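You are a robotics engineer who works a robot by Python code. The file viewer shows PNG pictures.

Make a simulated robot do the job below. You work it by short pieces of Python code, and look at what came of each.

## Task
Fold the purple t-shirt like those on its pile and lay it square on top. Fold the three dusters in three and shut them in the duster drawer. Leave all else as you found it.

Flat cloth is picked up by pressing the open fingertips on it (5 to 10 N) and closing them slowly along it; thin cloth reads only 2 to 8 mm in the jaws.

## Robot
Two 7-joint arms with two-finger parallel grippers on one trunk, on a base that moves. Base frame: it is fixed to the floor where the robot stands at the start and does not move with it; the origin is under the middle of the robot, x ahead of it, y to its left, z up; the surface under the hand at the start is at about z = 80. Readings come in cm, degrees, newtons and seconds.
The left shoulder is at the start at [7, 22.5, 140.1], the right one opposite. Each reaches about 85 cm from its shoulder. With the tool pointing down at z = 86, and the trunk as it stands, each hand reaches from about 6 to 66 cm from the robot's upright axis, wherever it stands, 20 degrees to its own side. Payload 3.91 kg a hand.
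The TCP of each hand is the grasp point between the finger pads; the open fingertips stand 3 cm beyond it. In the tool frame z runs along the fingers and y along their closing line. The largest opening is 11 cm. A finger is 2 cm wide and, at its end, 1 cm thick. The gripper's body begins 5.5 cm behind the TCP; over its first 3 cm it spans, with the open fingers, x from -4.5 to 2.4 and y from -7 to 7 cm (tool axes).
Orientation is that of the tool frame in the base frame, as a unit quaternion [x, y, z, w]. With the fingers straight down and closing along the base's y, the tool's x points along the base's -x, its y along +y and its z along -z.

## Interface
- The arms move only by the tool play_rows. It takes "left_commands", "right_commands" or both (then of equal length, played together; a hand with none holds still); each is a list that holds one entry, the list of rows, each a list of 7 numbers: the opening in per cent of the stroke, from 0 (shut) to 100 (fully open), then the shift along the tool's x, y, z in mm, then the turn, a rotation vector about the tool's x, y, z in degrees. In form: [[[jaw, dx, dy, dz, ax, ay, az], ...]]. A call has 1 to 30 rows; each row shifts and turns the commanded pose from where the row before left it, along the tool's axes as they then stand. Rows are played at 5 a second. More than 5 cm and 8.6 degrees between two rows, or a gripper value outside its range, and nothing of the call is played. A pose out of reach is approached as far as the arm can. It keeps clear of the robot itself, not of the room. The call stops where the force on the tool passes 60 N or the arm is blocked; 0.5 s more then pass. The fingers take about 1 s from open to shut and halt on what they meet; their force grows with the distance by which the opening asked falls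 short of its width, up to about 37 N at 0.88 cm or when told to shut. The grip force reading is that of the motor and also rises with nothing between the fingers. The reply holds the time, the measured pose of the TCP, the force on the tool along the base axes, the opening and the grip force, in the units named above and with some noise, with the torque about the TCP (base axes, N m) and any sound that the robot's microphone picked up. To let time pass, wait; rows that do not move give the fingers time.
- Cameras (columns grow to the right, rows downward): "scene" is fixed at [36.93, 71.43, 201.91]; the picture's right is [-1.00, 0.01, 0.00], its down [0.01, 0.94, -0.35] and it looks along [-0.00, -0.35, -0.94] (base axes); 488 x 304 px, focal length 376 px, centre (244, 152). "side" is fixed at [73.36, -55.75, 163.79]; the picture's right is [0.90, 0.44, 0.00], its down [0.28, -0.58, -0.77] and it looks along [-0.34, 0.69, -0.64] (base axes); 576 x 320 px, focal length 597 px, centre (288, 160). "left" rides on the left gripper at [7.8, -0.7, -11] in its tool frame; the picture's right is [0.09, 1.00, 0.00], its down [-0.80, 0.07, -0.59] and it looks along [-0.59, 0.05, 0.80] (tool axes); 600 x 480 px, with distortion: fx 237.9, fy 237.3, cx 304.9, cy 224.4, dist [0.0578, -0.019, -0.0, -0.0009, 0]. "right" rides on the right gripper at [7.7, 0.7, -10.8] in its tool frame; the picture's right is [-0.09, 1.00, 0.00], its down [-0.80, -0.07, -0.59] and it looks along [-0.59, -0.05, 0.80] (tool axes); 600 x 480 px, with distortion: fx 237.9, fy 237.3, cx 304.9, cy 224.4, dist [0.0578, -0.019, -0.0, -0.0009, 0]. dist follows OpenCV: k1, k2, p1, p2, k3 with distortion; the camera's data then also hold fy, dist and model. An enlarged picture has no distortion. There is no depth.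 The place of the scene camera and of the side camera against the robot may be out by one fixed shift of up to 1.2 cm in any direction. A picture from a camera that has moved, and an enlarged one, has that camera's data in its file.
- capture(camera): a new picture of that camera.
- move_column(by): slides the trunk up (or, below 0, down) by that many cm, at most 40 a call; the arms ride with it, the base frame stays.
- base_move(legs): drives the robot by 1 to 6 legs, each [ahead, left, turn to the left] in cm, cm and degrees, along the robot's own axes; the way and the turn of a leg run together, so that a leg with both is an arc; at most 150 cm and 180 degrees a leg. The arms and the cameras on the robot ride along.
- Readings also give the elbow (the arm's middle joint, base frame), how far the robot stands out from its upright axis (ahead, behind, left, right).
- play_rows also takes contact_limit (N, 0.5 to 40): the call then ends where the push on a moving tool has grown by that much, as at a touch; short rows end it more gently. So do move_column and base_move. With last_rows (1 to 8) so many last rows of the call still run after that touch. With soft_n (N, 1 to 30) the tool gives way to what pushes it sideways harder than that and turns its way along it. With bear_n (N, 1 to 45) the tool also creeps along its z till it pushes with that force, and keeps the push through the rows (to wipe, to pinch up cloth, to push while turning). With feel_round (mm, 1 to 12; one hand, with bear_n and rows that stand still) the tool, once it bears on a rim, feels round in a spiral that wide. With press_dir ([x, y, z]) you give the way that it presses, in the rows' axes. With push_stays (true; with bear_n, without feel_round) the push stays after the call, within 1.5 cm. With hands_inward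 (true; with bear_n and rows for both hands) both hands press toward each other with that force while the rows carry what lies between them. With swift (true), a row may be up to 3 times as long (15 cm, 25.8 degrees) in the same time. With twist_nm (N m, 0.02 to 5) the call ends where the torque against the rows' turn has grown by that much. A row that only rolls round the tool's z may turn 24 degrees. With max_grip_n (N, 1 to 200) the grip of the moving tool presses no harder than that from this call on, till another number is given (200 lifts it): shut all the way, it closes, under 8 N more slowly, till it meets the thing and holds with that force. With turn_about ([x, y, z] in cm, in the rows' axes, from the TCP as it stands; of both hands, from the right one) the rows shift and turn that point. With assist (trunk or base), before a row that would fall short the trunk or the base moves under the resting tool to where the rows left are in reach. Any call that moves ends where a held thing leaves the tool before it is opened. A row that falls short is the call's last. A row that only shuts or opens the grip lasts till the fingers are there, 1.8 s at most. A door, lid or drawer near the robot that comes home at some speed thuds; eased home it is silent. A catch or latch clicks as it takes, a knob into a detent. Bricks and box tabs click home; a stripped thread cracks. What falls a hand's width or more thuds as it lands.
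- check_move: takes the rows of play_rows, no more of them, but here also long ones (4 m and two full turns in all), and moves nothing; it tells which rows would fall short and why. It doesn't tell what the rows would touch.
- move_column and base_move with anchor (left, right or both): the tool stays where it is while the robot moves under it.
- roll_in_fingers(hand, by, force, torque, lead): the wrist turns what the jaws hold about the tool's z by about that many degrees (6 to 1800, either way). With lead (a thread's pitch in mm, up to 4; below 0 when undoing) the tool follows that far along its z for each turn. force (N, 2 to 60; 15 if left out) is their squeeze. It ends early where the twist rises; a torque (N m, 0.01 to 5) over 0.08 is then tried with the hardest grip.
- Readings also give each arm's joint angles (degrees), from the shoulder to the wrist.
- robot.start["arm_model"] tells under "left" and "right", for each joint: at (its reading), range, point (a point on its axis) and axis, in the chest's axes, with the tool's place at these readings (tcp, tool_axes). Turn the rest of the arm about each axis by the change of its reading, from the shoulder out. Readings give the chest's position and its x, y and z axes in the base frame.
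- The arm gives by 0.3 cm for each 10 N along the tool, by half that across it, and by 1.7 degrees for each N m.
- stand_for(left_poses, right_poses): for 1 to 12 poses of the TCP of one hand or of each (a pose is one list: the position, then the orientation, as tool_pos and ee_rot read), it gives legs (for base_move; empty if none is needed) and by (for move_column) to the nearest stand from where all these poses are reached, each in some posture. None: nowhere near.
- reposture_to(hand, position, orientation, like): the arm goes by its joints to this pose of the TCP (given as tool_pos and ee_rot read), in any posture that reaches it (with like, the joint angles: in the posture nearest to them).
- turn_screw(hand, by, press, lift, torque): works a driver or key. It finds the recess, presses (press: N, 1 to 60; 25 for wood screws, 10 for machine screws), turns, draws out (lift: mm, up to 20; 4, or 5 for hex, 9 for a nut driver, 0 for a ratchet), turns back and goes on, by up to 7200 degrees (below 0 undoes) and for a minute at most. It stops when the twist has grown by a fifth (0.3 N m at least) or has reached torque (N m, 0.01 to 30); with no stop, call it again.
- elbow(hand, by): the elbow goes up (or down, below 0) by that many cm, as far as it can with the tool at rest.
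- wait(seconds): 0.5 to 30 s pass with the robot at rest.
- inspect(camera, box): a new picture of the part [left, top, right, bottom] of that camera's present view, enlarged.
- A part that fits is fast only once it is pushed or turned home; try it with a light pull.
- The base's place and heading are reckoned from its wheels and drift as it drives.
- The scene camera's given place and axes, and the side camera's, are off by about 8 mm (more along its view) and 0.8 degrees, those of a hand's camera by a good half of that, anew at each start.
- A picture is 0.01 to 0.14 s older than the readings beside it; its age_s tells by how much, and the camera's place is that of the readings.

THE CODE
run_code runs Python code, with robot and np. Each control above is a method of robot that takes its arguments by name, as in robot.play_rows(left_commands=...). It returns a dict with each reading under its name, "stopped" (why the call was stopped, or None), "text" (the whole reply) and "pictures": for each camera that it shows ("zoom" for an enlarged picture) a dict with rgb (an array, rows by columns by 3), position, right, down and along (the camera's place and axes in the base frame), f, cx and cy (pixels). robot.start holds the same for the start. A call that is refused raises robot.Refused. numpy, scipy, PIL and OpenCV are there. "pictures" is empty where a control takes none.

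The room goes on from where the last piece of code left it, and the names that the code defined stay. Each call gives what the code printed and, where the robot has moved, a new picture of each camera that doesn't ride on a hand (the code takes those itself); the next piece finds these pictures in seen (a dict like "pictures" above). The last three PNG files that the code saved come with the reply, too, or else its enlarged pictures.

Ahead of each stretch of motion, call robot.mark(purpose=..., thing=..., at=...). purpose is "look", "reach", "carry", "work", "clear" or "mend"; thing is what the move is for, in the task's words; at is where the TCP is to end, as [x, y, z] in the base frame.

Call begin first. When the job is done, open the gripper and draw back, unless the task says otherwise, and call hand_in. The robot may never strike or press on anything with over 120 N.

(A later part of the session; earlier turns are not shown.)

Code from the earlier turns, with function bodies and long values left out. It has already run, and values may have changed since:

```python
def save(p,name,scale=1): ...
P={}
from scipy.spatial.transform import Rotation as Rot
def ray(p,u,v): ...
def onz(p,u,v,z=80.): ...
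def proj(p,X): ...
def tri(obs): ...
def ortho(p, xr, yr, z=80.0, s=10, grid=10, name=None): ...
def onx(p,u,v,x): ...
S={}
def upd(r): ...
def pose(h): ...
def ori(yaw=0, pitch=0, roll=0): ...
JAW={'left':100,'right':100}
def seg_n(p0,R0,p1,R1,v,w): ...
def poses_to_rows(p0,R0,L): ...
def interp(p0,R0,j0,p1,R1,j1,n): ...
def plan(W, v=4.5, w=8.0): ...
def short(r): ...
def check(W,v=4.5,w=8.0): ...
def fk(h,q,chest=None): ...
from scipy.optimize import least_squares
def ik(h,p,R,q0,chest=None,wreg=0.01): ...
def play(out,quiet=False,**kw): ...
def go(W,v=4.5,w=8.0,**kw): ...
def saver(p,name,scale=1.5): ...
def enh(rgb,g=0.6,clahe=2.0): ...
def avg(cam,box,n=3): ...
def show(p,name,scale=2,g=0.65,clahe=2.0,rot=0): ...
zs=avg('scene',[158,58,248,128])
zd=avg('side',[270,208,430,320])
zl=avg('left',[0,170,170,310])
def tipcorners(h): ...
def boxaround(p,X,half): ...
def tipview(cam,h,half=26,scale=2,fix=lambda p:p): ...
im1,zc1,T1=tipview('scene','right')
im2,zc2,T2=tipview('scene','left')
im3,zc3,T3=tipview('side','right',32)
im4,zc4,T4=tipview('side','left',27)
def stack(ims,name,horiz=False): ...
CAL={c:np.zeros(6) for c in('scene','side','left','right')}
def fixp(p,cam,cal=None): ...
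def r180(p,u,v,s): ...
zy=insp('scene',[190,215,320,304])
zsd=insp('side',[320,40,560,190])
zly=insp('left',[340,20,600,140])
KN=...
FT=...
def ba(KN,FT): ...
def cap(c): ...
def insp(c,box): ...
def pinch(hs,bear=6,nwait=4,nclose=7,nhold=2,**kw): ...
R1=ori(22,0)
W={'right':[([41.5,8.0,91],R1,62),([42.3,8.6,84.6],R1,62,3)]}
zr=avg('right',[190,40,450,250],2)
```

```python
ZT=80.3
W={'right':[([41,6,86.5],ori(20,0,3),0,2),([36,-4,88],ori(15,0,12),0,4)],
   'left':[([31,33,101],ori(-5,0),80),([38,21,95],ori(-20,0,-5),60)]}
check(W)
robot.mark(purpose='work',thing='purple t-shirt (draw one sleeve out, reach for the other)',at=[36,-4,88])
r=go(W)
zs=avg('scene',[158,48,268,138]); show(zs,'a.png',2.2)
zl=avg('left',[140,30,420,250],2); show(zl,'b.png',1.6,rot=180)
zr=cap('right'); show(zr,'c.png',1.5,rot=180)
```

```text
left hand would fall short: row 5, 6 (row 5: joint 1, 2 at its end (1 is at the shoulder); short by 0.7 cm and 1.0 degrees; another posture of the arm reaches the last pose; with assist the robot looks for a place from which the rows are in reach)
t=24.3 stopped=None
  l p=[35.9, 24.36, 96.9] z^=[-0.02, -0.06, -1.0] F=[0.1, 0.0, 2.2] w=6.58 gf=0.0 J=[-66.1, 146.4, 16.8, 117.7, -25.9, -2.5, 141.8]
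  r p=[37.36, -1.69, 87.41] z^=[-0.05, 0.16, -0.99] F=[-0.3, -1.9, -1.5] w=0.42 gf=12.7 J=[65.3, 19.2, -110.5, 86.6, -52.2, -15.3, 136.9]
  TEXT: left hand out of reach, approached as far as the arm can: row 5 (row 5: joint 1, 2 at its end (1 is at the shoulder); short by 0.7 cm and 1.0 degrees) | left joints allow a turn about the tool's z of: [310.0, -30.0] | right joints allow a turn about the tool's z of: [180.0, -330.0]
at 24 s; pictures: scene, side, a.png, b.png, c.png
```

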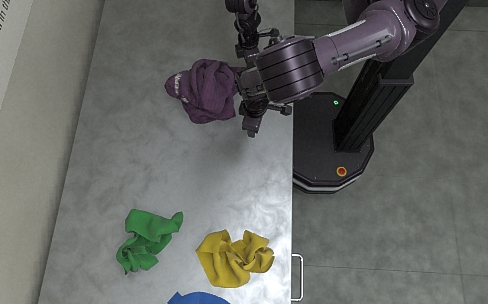

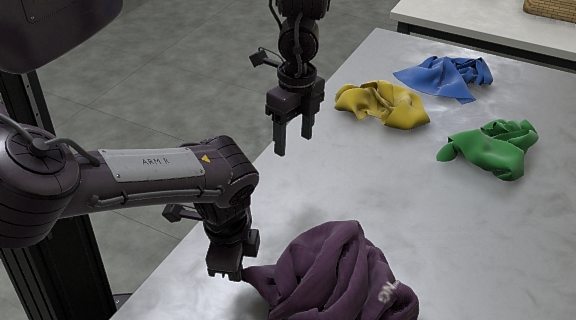

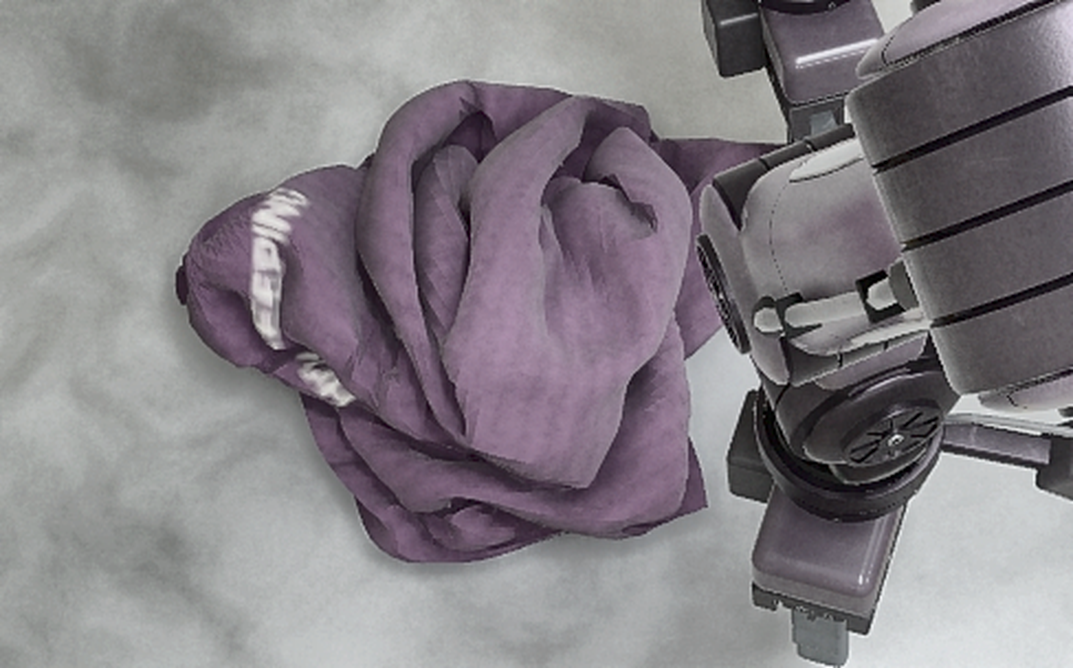

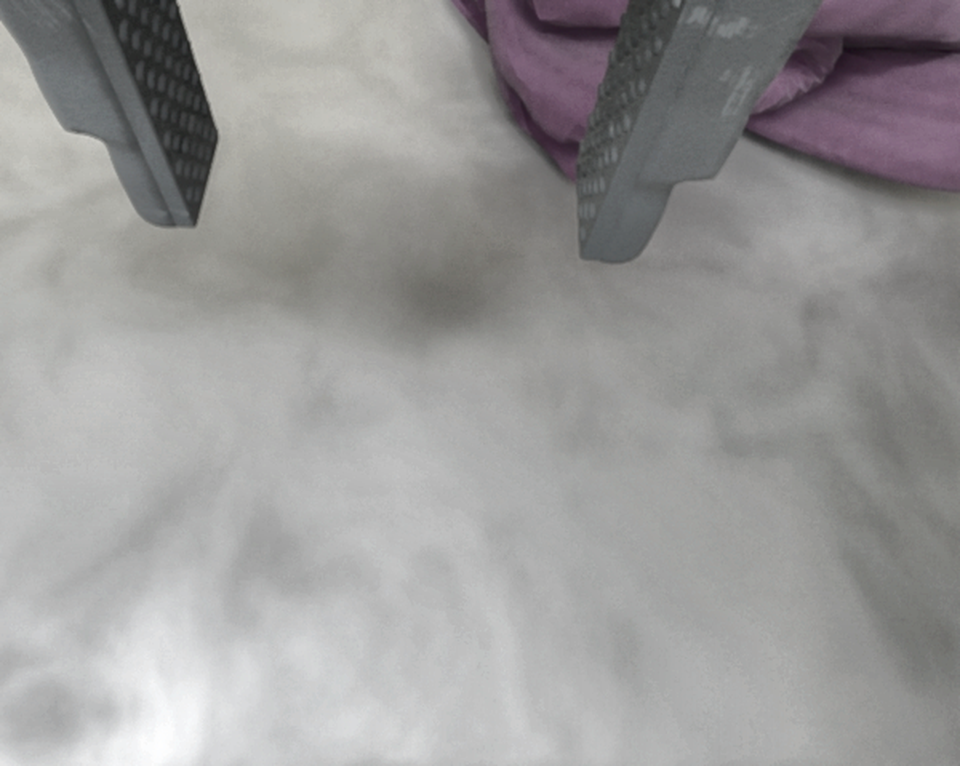

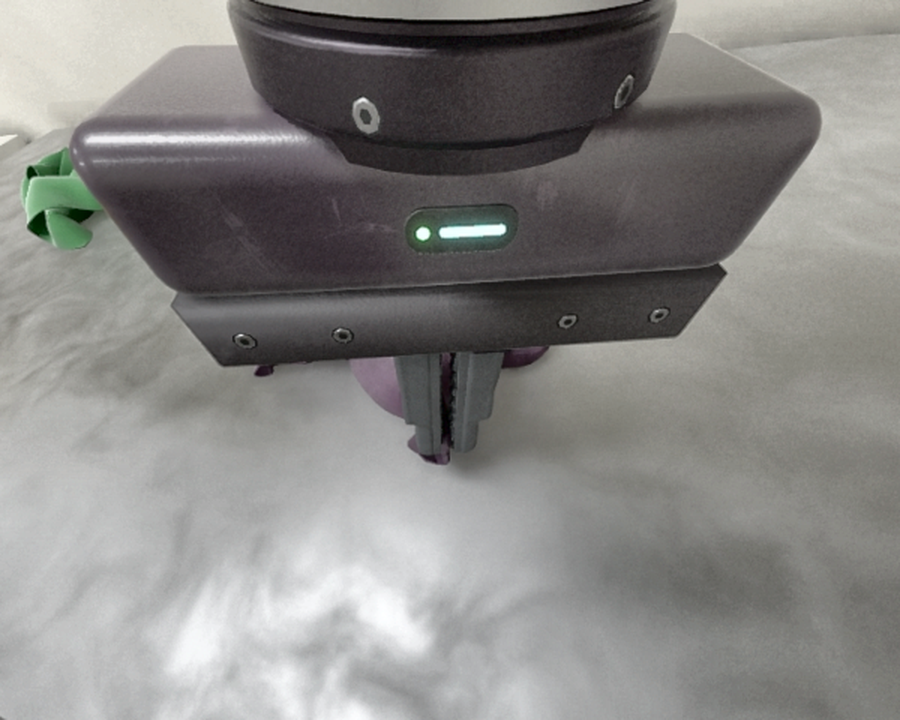

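```python
def check(W,v=4.5,w=8.0,pr=True):
    o=plan(W,v,w) if not isinstance(W,Out) else W; kw={}
    for h in o:
        rows=poses_to_rows(*pose(h),o[h])
        if len(rows)>30:
            idx=np.unique(np.round(np.linspace(0,len(rows)-1,30)).astype(int)); rows=poses_to_rows(*pose(h),[o[h][i] for i in idx])
        kw[h+'_commands']=[rows]
    r=robot.check_move(**kw)
    if pr: print('CHECK:',r['text'])
    return r['text'].strip().startswith('every row is in reach')
class Out(dict): pass
def go(W,v=4.5,w=8.0,force=False,**kw):
    if not force and not check(W,v,w,pr=False):
        check(W,v,w); raise RuntimeError('not in reach, nothing moved')
    return play(plan(W,v,w),**kw)
for q0 in ([65,19,-110,86,-52,-15,137],[40,40,-60,90,-50,-15,130],[10,40,-20,90,-30,-50,100]):
  for p,R in [([40,20,96],ori(-20,0,-5)),([43.5,13,83.3],ori(-20,0,-5))]:
    q,e1,e2=ik('left',np.array(p),R,q0); print(q.round(0),round(e1,2),round(e2,2),fk('left',q)[2][3].round(0))
print(S['chest position'],S['trunk travel left (down, up)'])
```

```text
[  79.   50. -111.  105.  -60.  -10.  122.] 0.01 0.01 [ 28.  44. 135.]
[  66.   25. -116.   75.  -47.   -7.  120.] 0.01 0.01 [ 32.  34. 128.]
[ 48.  50. -70. 101. -78. -23. 113.] 0.0 0.01 [ 23.  44. 127.]
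[ 46.  29. -82.  71. -60. -25. 101.] 0.01 0.02 [ 27.  35. 122.]
[ 40.  48. -59. 100. -83. -28. 111.] 0.03 0.09 [ 22.  43. 124.]
[ 23.  21. -39.  69. -68. -52.  76.] 0.01 0.04 [ 20.  32. 114.]
[0.54, 0.11, 140.05] [-89.6, 4.4]
at 24 s; pictures: none, as the robot has not moved
```

```python
print(onz(zs,706/2.2,508/2.2,80.8).round(1), onz(zr,*r180(zr,262,374,1.5),80.6).round(1))
robot.mark(purpose='reach',thing='purple t-shirt (second sleeve)',at=[40,19.5,96])
r=upd(robot.reposture_to(hand='left',position=[40,19.5,96],orientation=ori(-20,0,-5).as_quat().tolist(),like=[72,48,-104,104,-62,-12,121])); print(short(r))
zs=avg('scene',[158,48,268,138]); show(zs,'a.png',2.2)
zl=avg('left',[140,30,420,250],2); show(zl,'b.png',1.6,rot=180)
```

```text
[42.3 15.1 80.8] [41.9 13.8 80.6]
t=29.9 stopped=None
  l p=[40.06, 19.46, 95.97] z^=[-0.03, -0.09, -1.0] F=[0.5, 1.0, 0.6] w=6.58 gf=0.1 J=[71.1, 50.2, -100.6, 104.3, -65.3, -13.4, 121.2]
  r p=[37.38, -1.67, 87.38] z^=[-0.05, 0.16, -0.99] F=[-1.5, -0.4, -0.6] w=0.42 gf=12.2 J=[65.4, 19.3, -110.5, 86.7, -52.3, -15.3, 137.0]
at 30 s; pictures: scene, side, a.png, b.png
```

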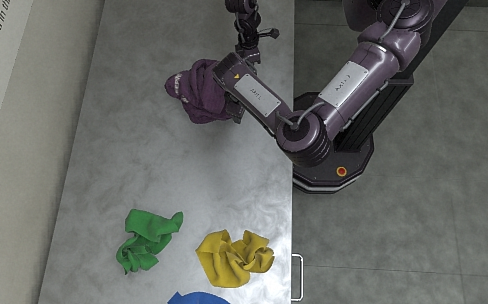

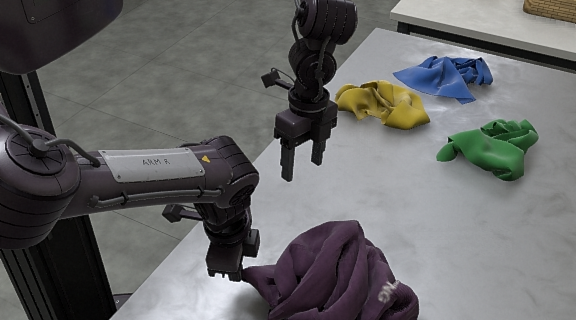

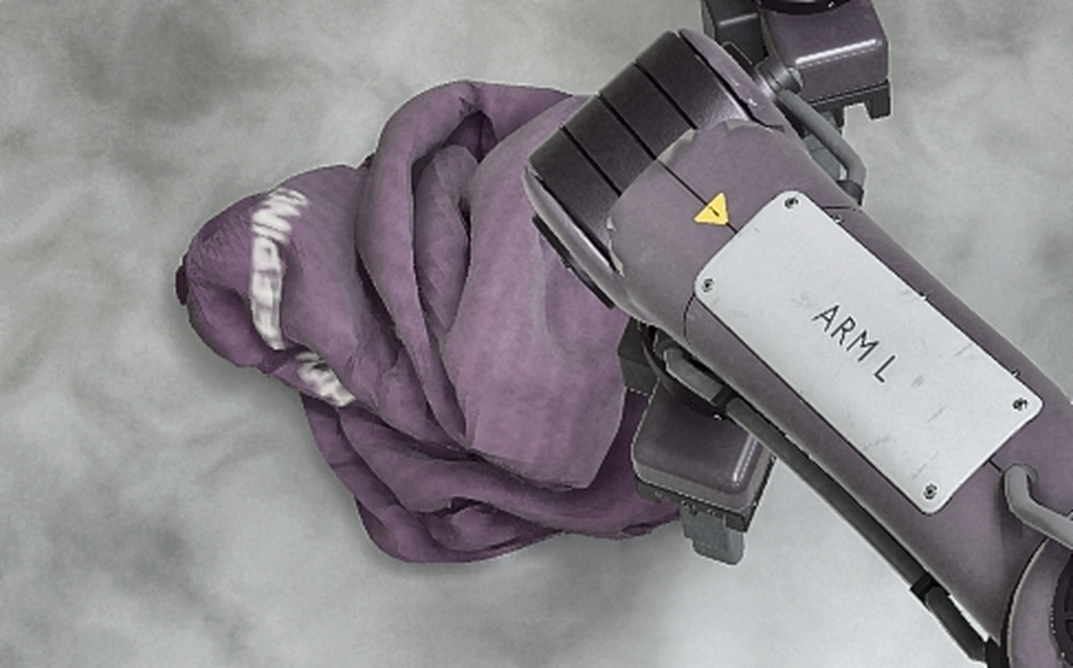

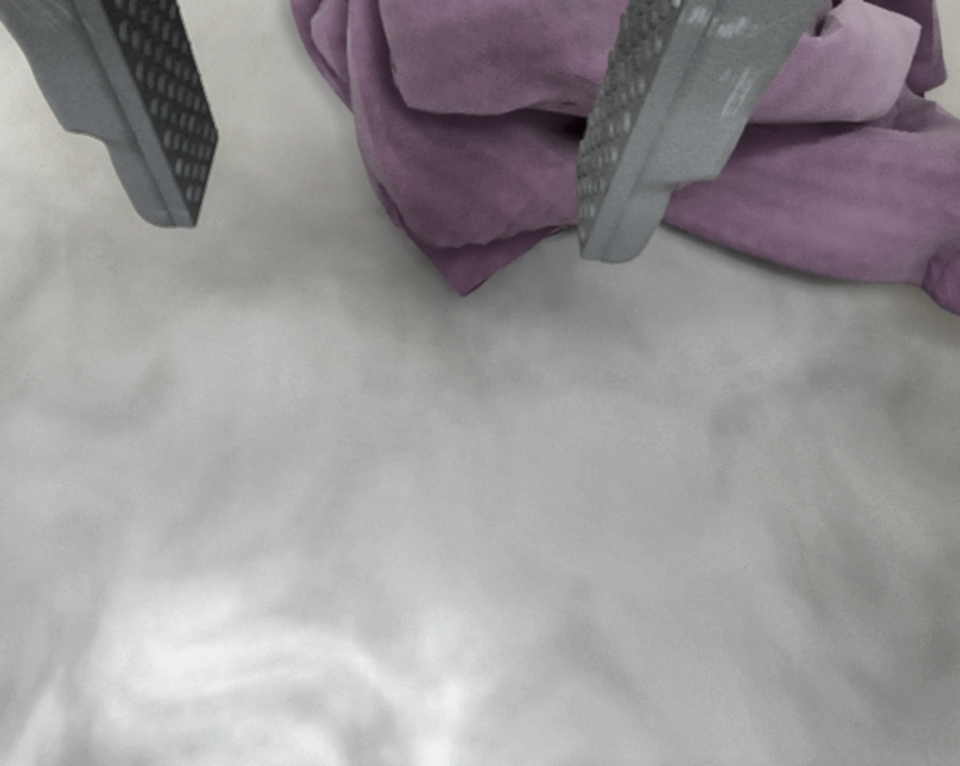

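```python
X,res=tri([(zl,*r180(zl,463,294,1.6)),(zr,*r180(zr,258,374,1.5))]); print(X,res)
for uv,z in [((463,294),80.8),((555,228),81.5),((400,225),81),((450,247),83),((530,228),83),((410,225),83)]:
    print(uv,onz(zl,*r180(zl,*uv,1.6),z).round(1))
zr2=avg('right',[380,200,480,270],2); show(zr2,'a.png',1.5,rot=180)
zl2=avg('left',[240,110,350,200],2); show(zl2,'b.png',1.5,rot=180)
```

```text
[42.57229235 14.95519659 79.8254096 ] [np.float64(0.1438446166557313), np.float64(0.14384461665572543)]
(463, 294) [42.4 15.2 80.8]
(555, 228) [43.7 11.5 81.5]
(400, 225) [45.2 16.6 81. ]
(450, 247) [43.2 15.7 83. ]
(530, 228) [43.2 13.  83. ]
(410, 225) [44.2 16.7 83. ]
at 30 s; pictures: a.png, b.png
```

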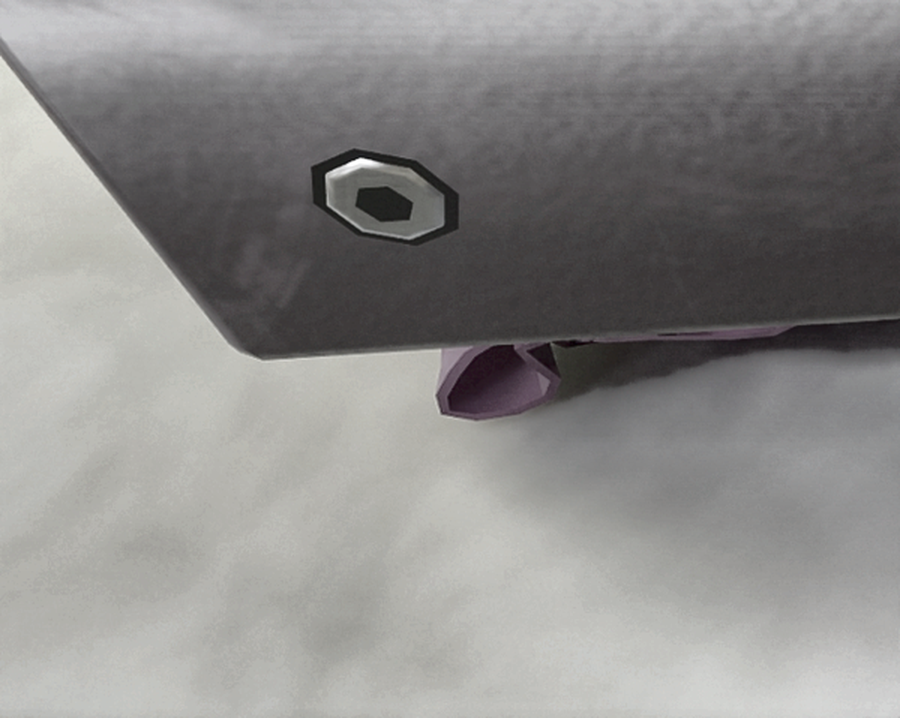

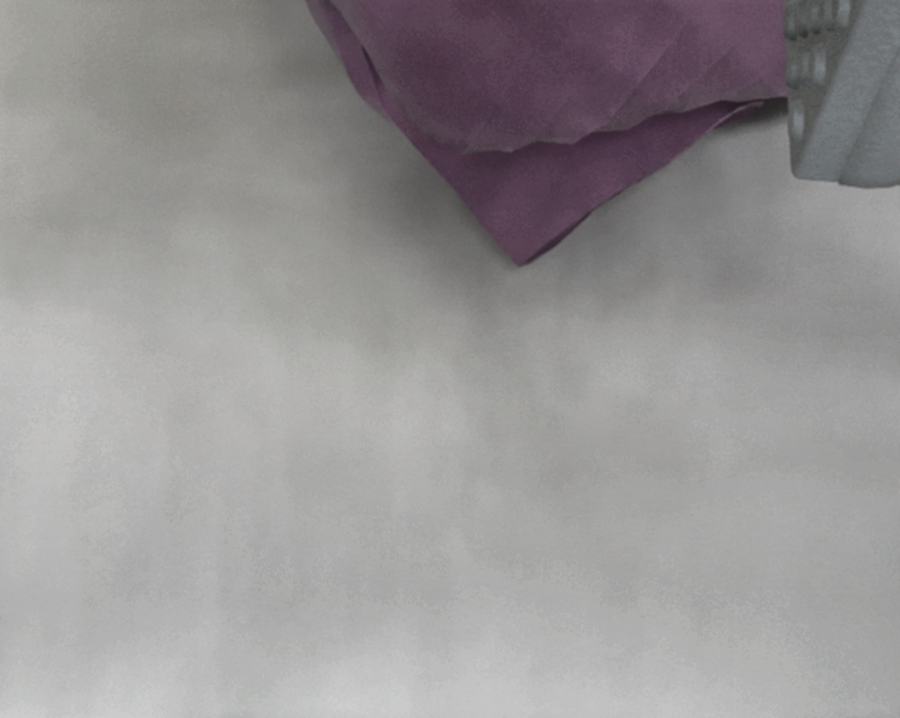

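```python
def tcp_for(xy,R,z=None,w=0):
    # TCP so that the lowest fingertip edge's middle lies at xy on height z
    z=ZT if z is None else z
    ex=R.apply([1,0,0]); e=R.apply([0,0,3.0])+(ex if ex[2]<-0.05 else (-ex if ex[2]>0.05 else 0*ex))
    low=min((R.apply([x,y,3.0]))[2] for x in(-1,1) for y in(-w/2-.5,w/2+.5))
    return np.array([xy[0]-e[0],xy[1]-e[1],z-low])
RL=ori(-5,38); pL=tcp_for([43.1,14.6],RL); print(pL)
W={'left':[(pL+[-3.5,0.5,2.5],RL,50),(pL+[0,0,0.15],RL,50,3)]}
robot.mark(purpose='reach',thing='purple t-shirt (second sleeve)',at=pL.tolist())
r=go(W)
zl=avg('left',[170,60,410,250],2); show(zl,'b.png',1.6,rot=180)
```

```text
[42.04505604 14.69229564 83.27969374]
t=32.9 stopped=None
  l p=[42.05, 14.76, 83.49] z^=[0.61, -0.05, -0.79] F=[-0.4, 0.6, 0.6] w=5.48 gf=0.1 J=[50.1, 40.4, -119.3, 94.3, 13.2, -49.5, 97.6]
  r p=[37.38, -1.7, 87.37] z^=[-0.05, 0.16, -0.99] F=[-0.7, -1.2, 0.2] w=0.42 gf=13.0 J=[65.3, 19.2, -110.5, 86.5, -52.2, -15.3, 136.9]
  TEXT: left joints allow a turn about the tool's z of: [300.0, -180.0]
at 33 s; pictures: scene, side, b.png
```

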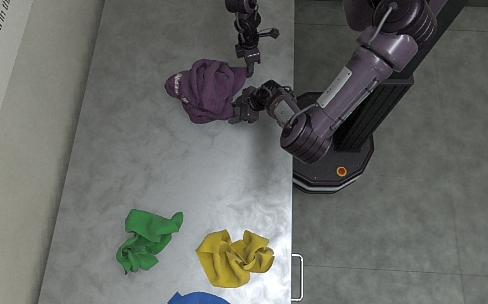

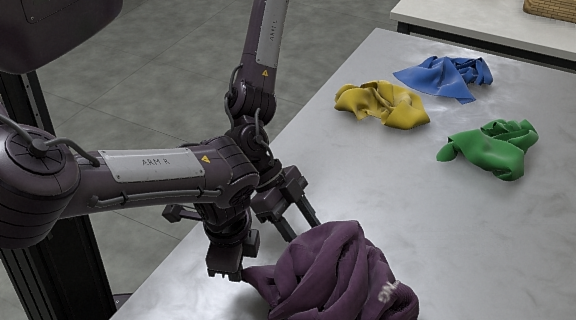

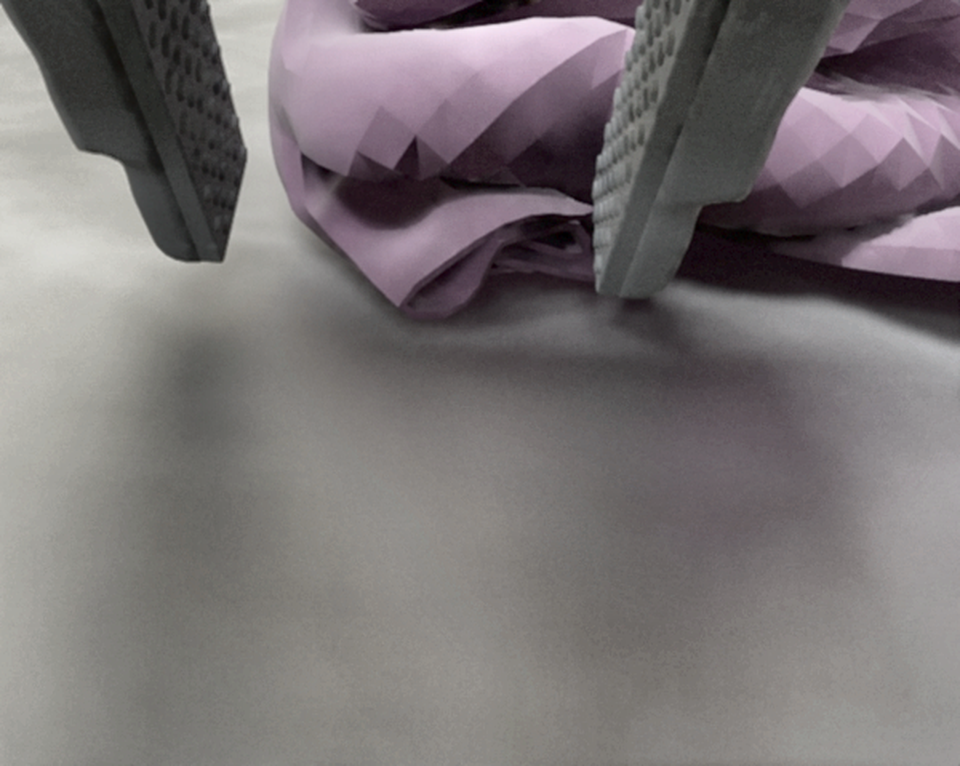

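```python
p,R=pose('left')
o={'left':[(p+[0.1,0,-0.27],R,50),(p+[0.1,0,-0.27],R,25),(p+[0.1,0,-0.27],R,0),(p+[0.1,0,-0.27],R,0)]}
r=play(o)
zl=avg('left',[170,60,410,250],2); show(zl,'b.png',1.6,rot=180)
```

```text
t=39.3 stopped=None
  l p=[42.1, 14.82, 83.25] z^=[0.62, -0.05, -0.78] F=[0.4, 1.2, 1.8] w=0.62 gf=27.0 J=[50.5, 39.7, -120.5, 93.4, 13.9, -49.2, 98.1]
  r p=[37.36, -1.69, 87.37] z^=[-0.05, 0.16, -0.99] F=[-0.8, -1.1, 0.4] w=0.42 gf=12.6 J=[65.2, 19.1, -110.6, 86.3, -52.1, -15.3, 136.8]
  TEXT: left joints allow a turn about the tool's z of: [300.0, -180.0]
at 39 s; pictures: scene, side, b.png
```

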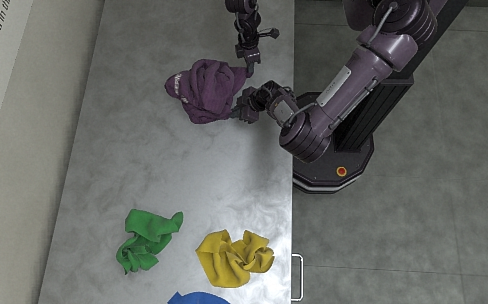

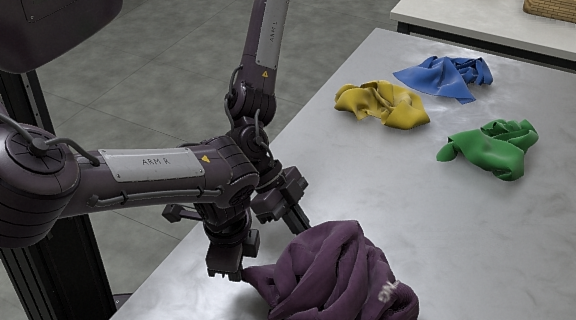

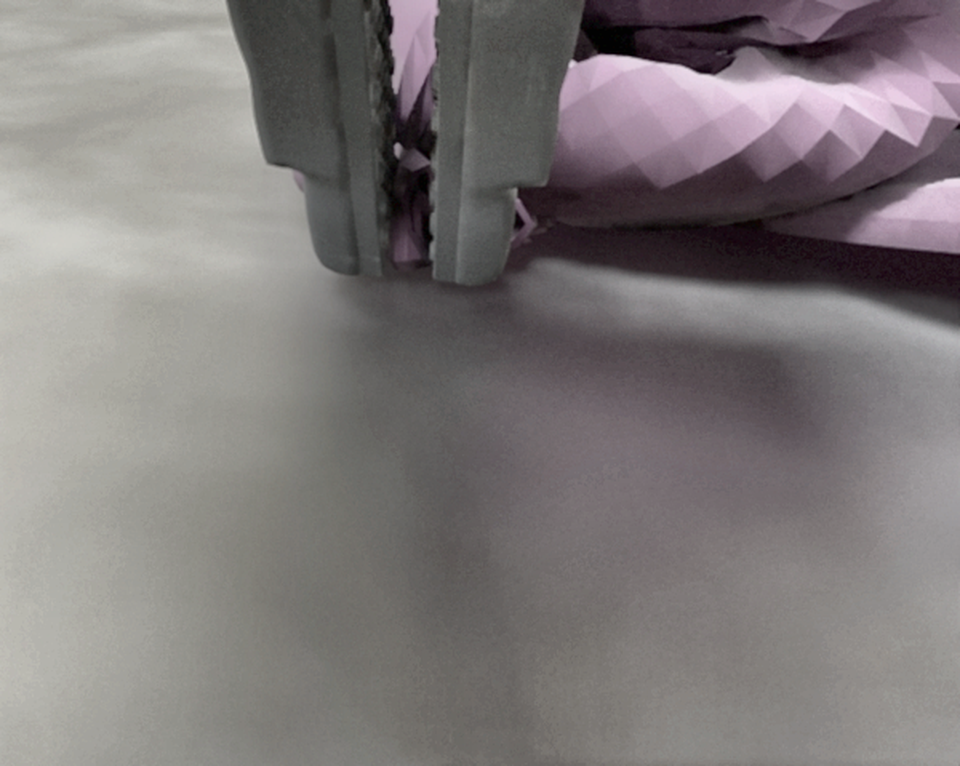

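```python
W={'left':[([40,17,90],ori(-10,35),0,2),([41,20,105],ori(-15,40),0,5)],
   'right':[([37.5,-4,92],ori(15,10,8),0),([41,-11,105],ori(15,35),0)]}
robot.mark(purpose='work',thing='purple t-shirt (lift by both sleeves to open it)',at=[41,20,105])
r=go(W)
def views(box1=None,box2=None):
    if box1: 
        z=avg('scene',box1,2); show(z,'a.png',2.2); V['scene']=z
    if box2:
        z=avg('side',box2,2); show(z,'b.png',2); V['side']=z
V={}
views([140,10,310,150],[150,100,500,320])
```

```text
t=41.9 stopped=None
  l p=[40.98, 20.0, 104.97] z^=[0.62, -0.16, -0.77] F=[1.0, -0.9, 0.5] w=0.59 gf=26.4 J=[72.8, 77.0, -112.3, 134.2, -15.5, -44.8, 96.4]
  r p=[40.86, -10.98, 105.07] z^=[0.55, 0.15, -0.82] F=[-1.4, -0.1, -0.2] w=0.42 gf=12.5 J=[82.8, 49.6, -112.6, 130.0, -46.0, -50.5, 137.8]
  TEXT: left joints allow a turn about the tool's z of: [270.0, -80.0] | right joints allow a turn about the tool's z of: [40.0, -330.0]
at 42 s; pictures: scene, side, a.png, b.png
```

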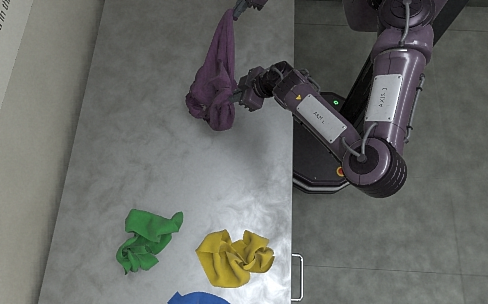

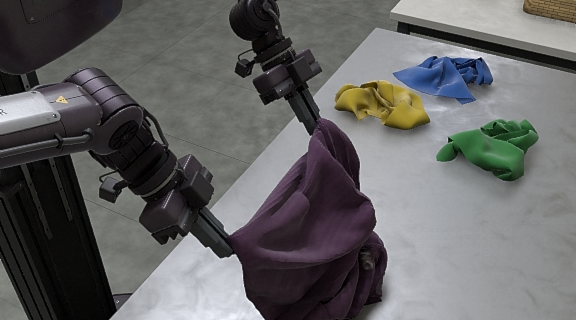

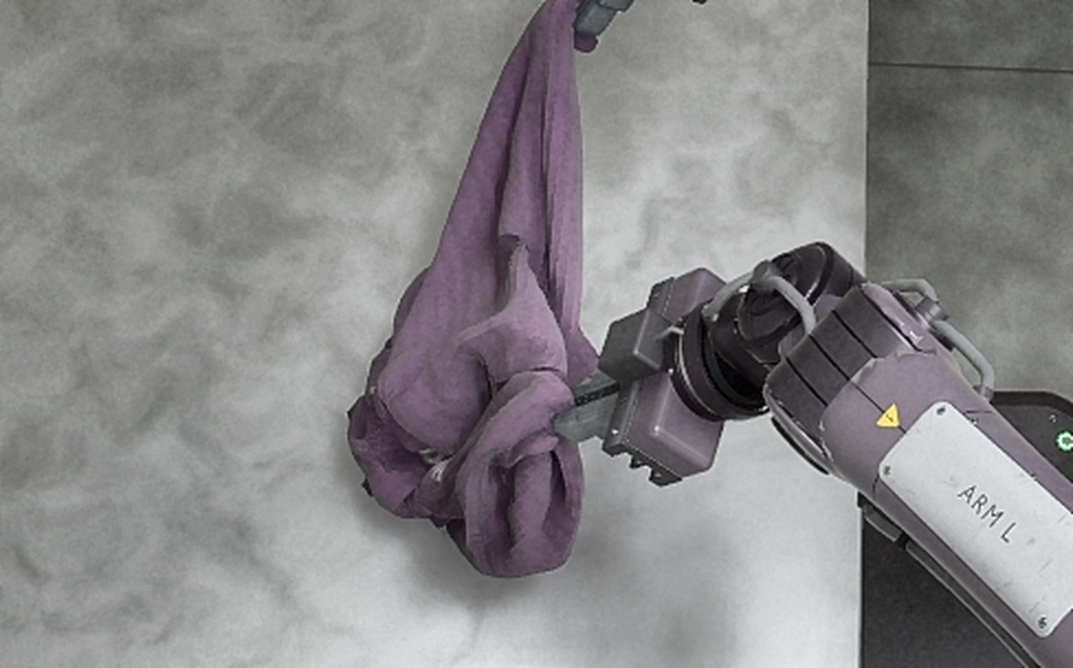

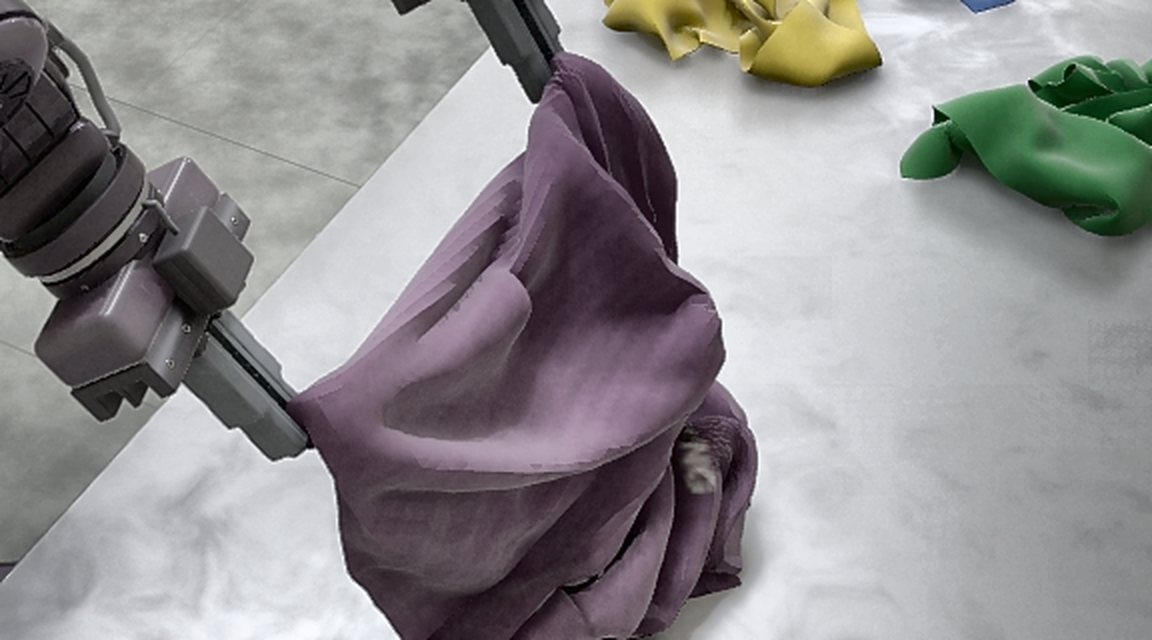

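```python
pl=cap('left'); pr=cap('right'); show(pl,'a.png',1.6,rot=180); show(pr,'b.png',1.6,rot=180)
z=avg('left',[220,60,400,200],2); show(z,'c.png',1.6,rot=180)
```

```text
at 43 s; pictures: a.png, b.png, c.png
```

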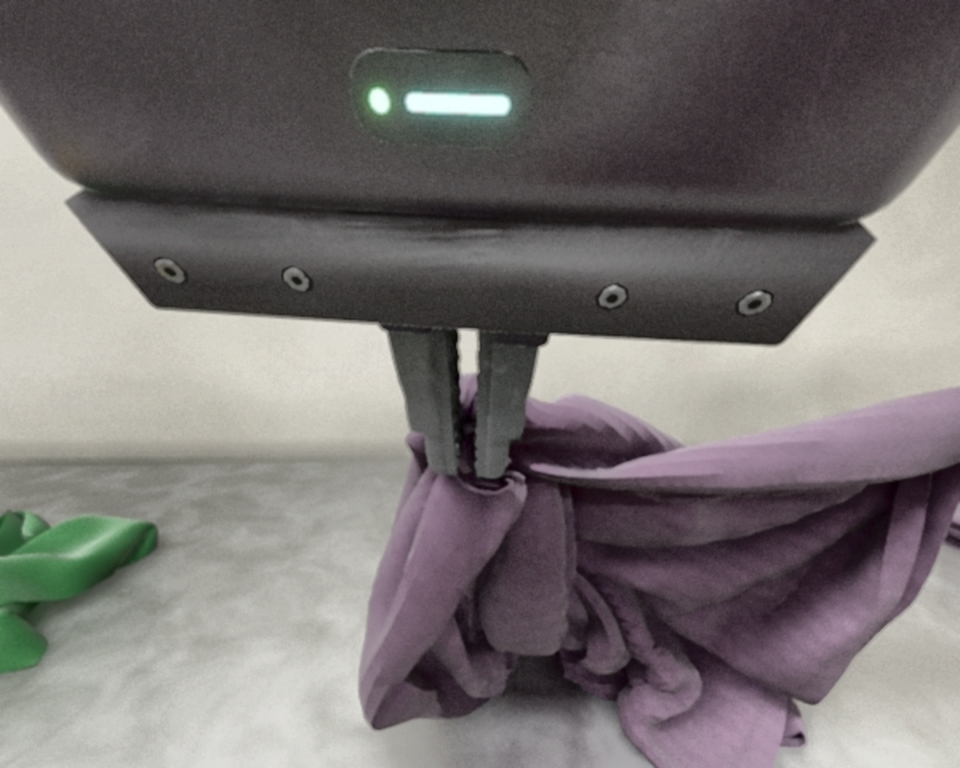

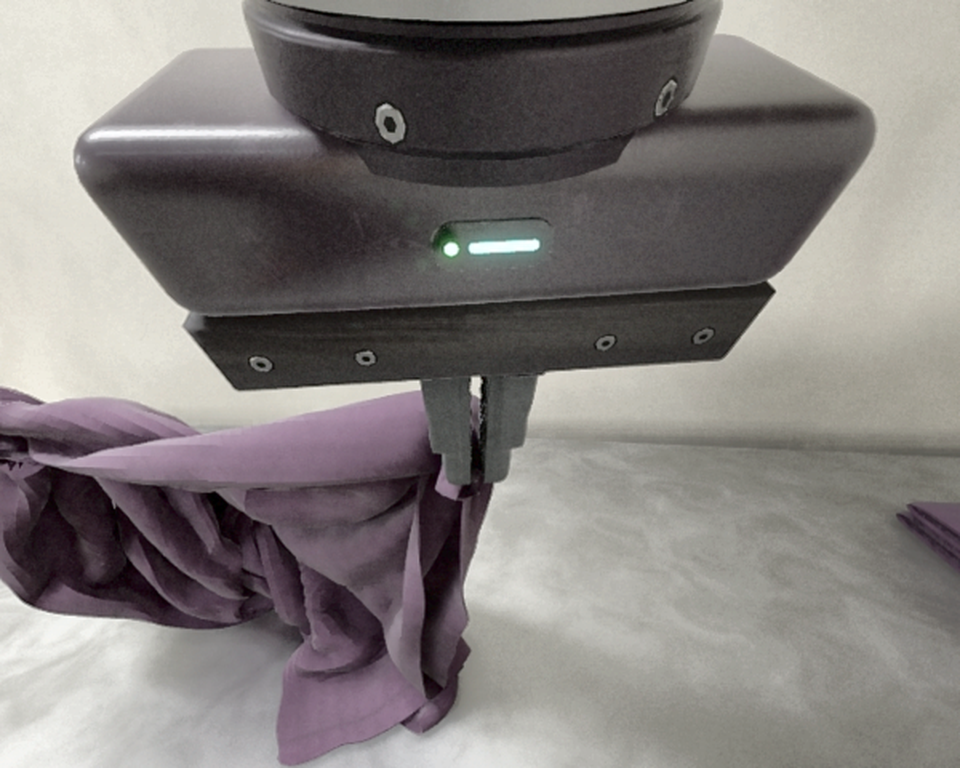

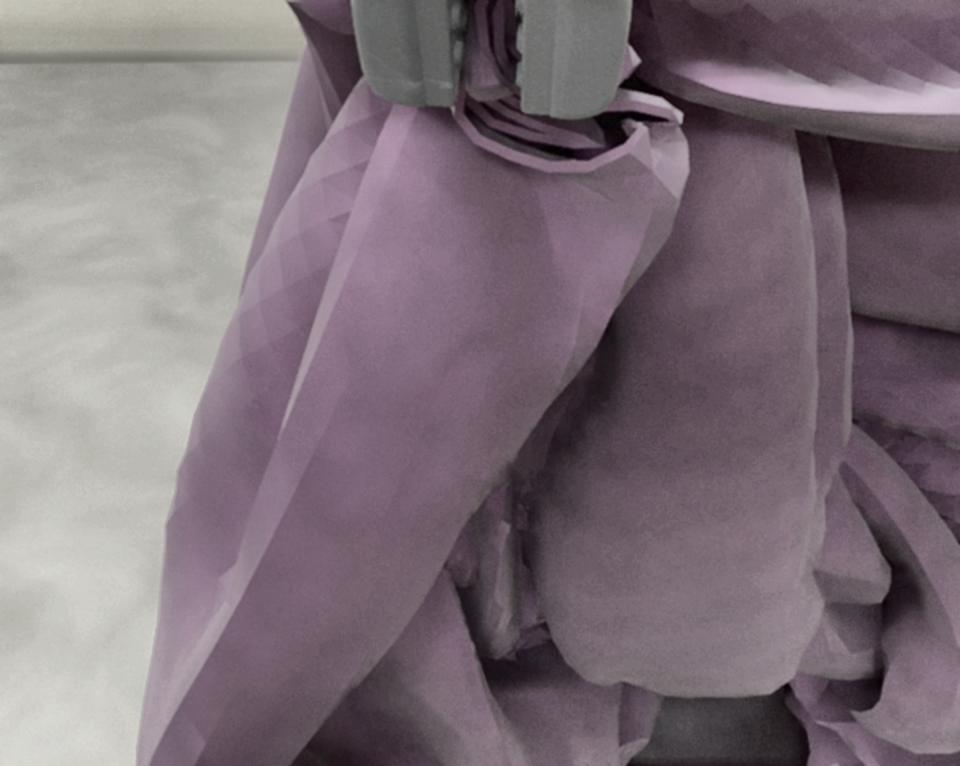

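```python
W={'left':[([42,24,106],ori(-55,40),0,6),([42,29,106],ori(-55,40),0,8)]}
robot.mark(purpose='work',thing='purple t-shirt (pull the sleeves apart)',at=[42,29,106])
r=go(W,contact_limit=8)
pl=cap('left'); show(pl,'c.png',1.6,rot=180)
views(None,[150,60,520,320])
```

```text
t=47.8 stopped=None
  l p=[42.03, 28.98, 105.91] z^=[0.37, -0.53, -0.76] F=[1.3, -4.0, 0.5] w=0.42 gf=37.2 J=[76.8, 91.4, -105.2, 117.3, -30.4, 10.2, 57.0]
  r p=[40.82, -10.79, 105.06] z^=[0.55, 0.14, -0.82] F=[-0.8, 1.7, -3.1] w=0.35 gf=36.9 J=[82.6, 48.7, -112.1, 129.8, -47.7, -50.7, 139.5]
  TEXT: left joints allow a turn about the tool's z of: [220.0, -110.0]
at 48 s; pictures: scene, side, c.png, b.png
```

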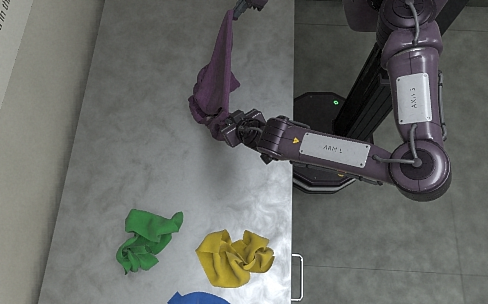

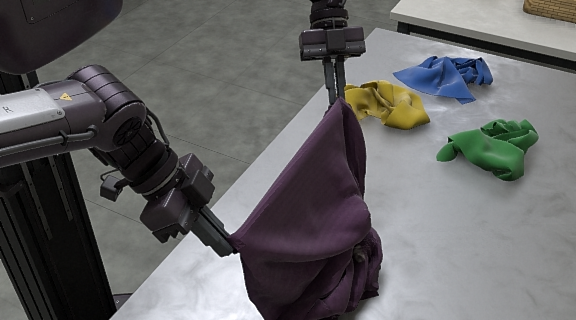

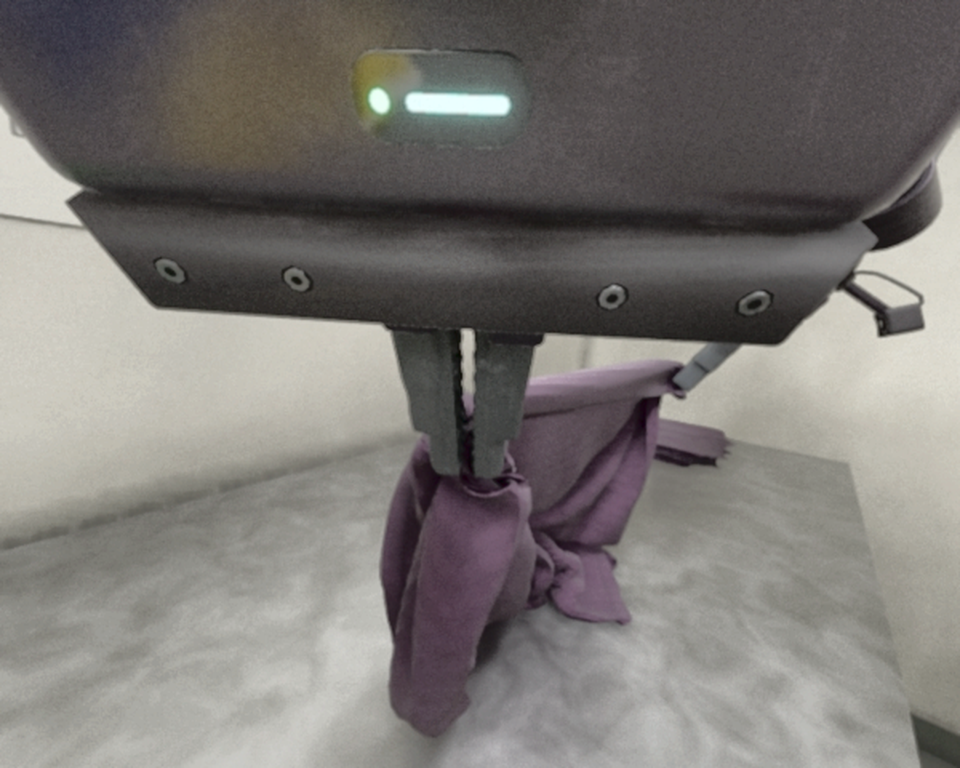

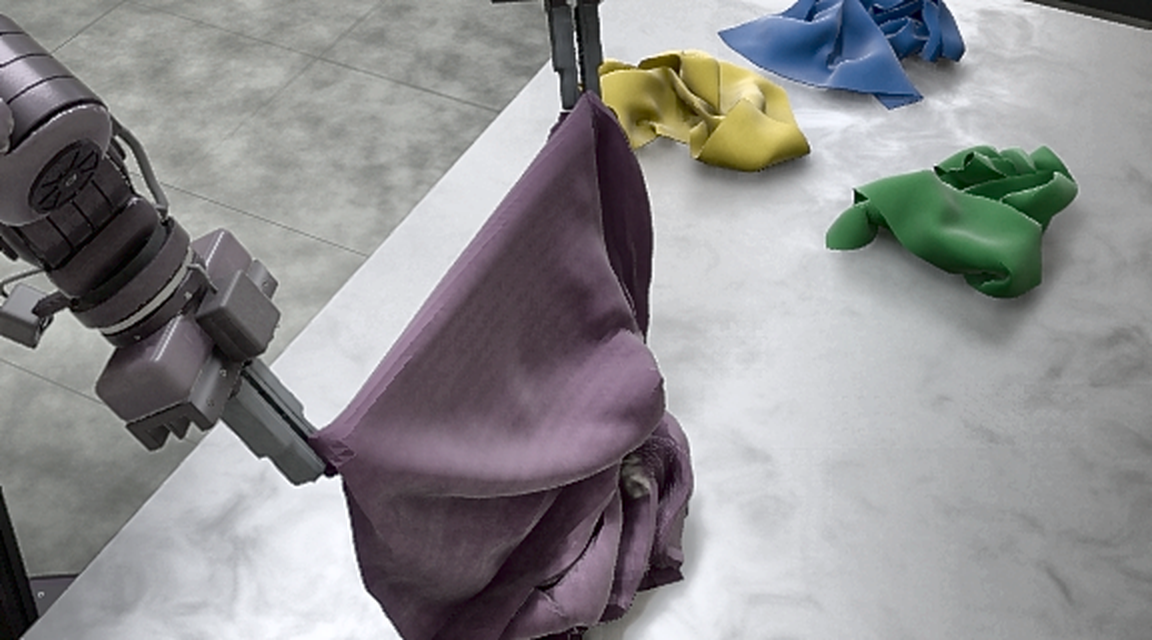

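```python
W={'left':[([42,35,106],ori(-55,40),0,10)]}
robot.mark(purpose='mend',thing='purple t-shirt (free the caught fold)',at=[42,35,106])
r=go(W,contact_limit=9,max_grip_n=3)
pl=cap('left'); show(pl,'c.png',1.6,rot=180)
views(None,[150,30,520,320])
```

```text
t=51.5 stopped=None
  l p=[42.08, 34.92, 106.09] z^=[0.37, -0.53, -0.77] F=[1.8, -1.3, 1.9] w=0.55 gf=5.3 J=[76.1, 95.1, -103.0, 111.0, -33.6, 18.0, 51.8]
  r p=[40.85, -10.85, 105.07] z^=[0.55, 0.14, -0.82] F=[-1.0, -0.3, -2.8] w=0.35 gf=36.8 J=[82.7, 48.7, -112.1, 129.8, -47.9, -50.7, 139.7]
  TEXT: left joints allow a turn about the tool's z of: [220.0, -120.0]
at 52 s; pictures: scene, side, c.png, b.png
```

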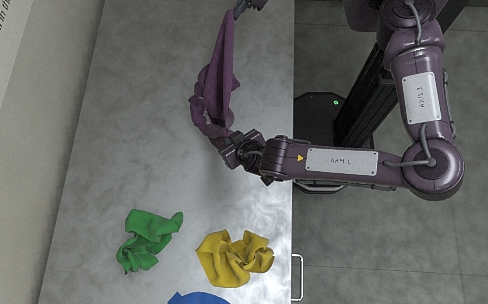

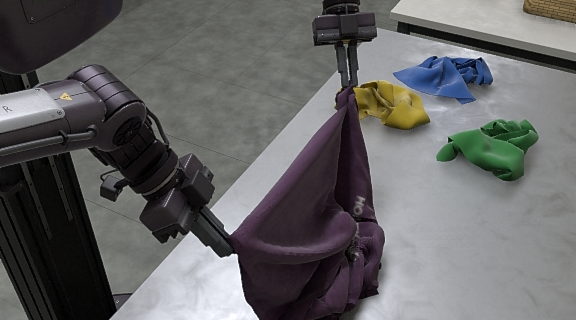

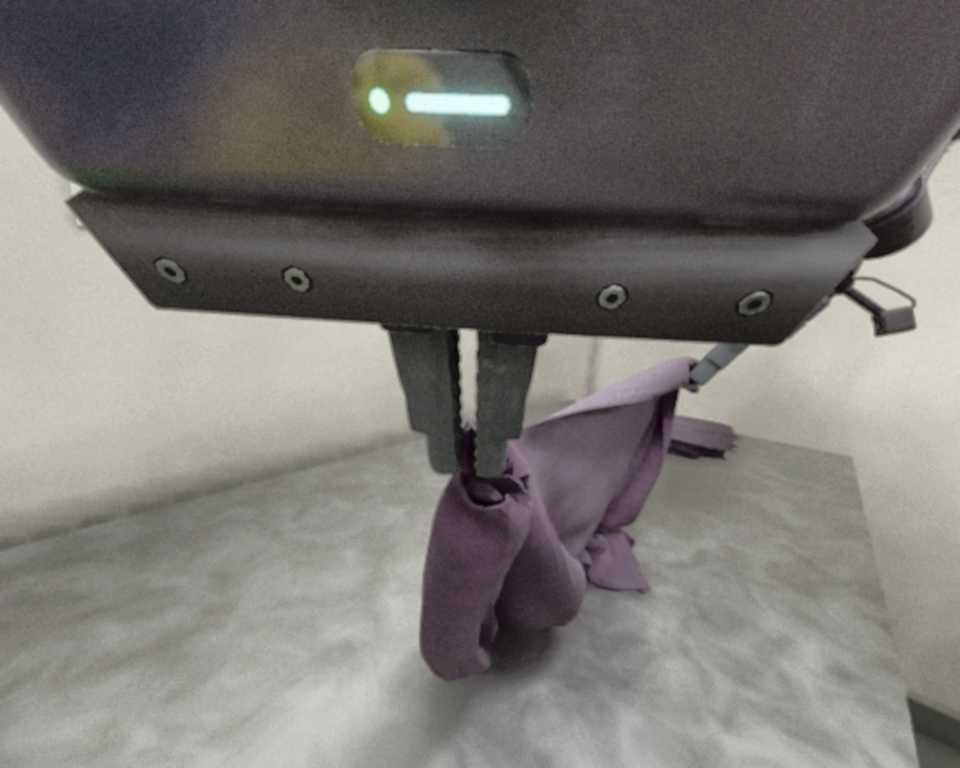

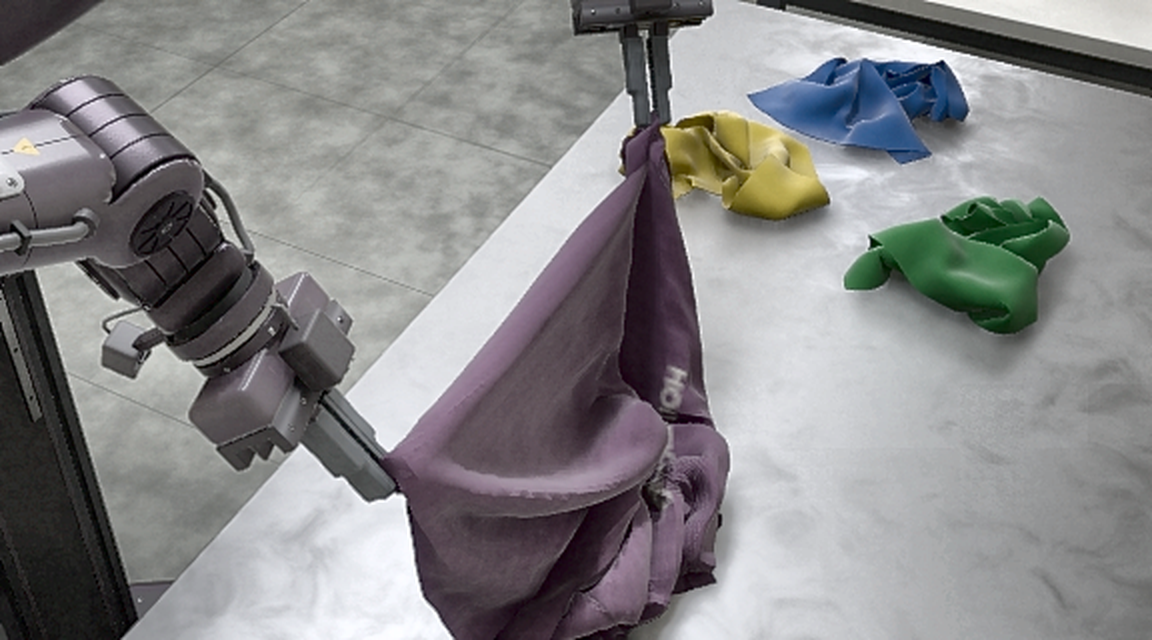

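```python
z=avg('side',[310,70,400,140],2); show(z,'a.png',1.8)
z=avg('left',[230,40,370,230],2); show(z,'b.png',1.6,rot=180)
z=avg('right',[230,0,600,260],2); show(z,'c.png',1.8,rot=180)
```

```text
at 52 s; pictures: a.png, b.png, c.png
```

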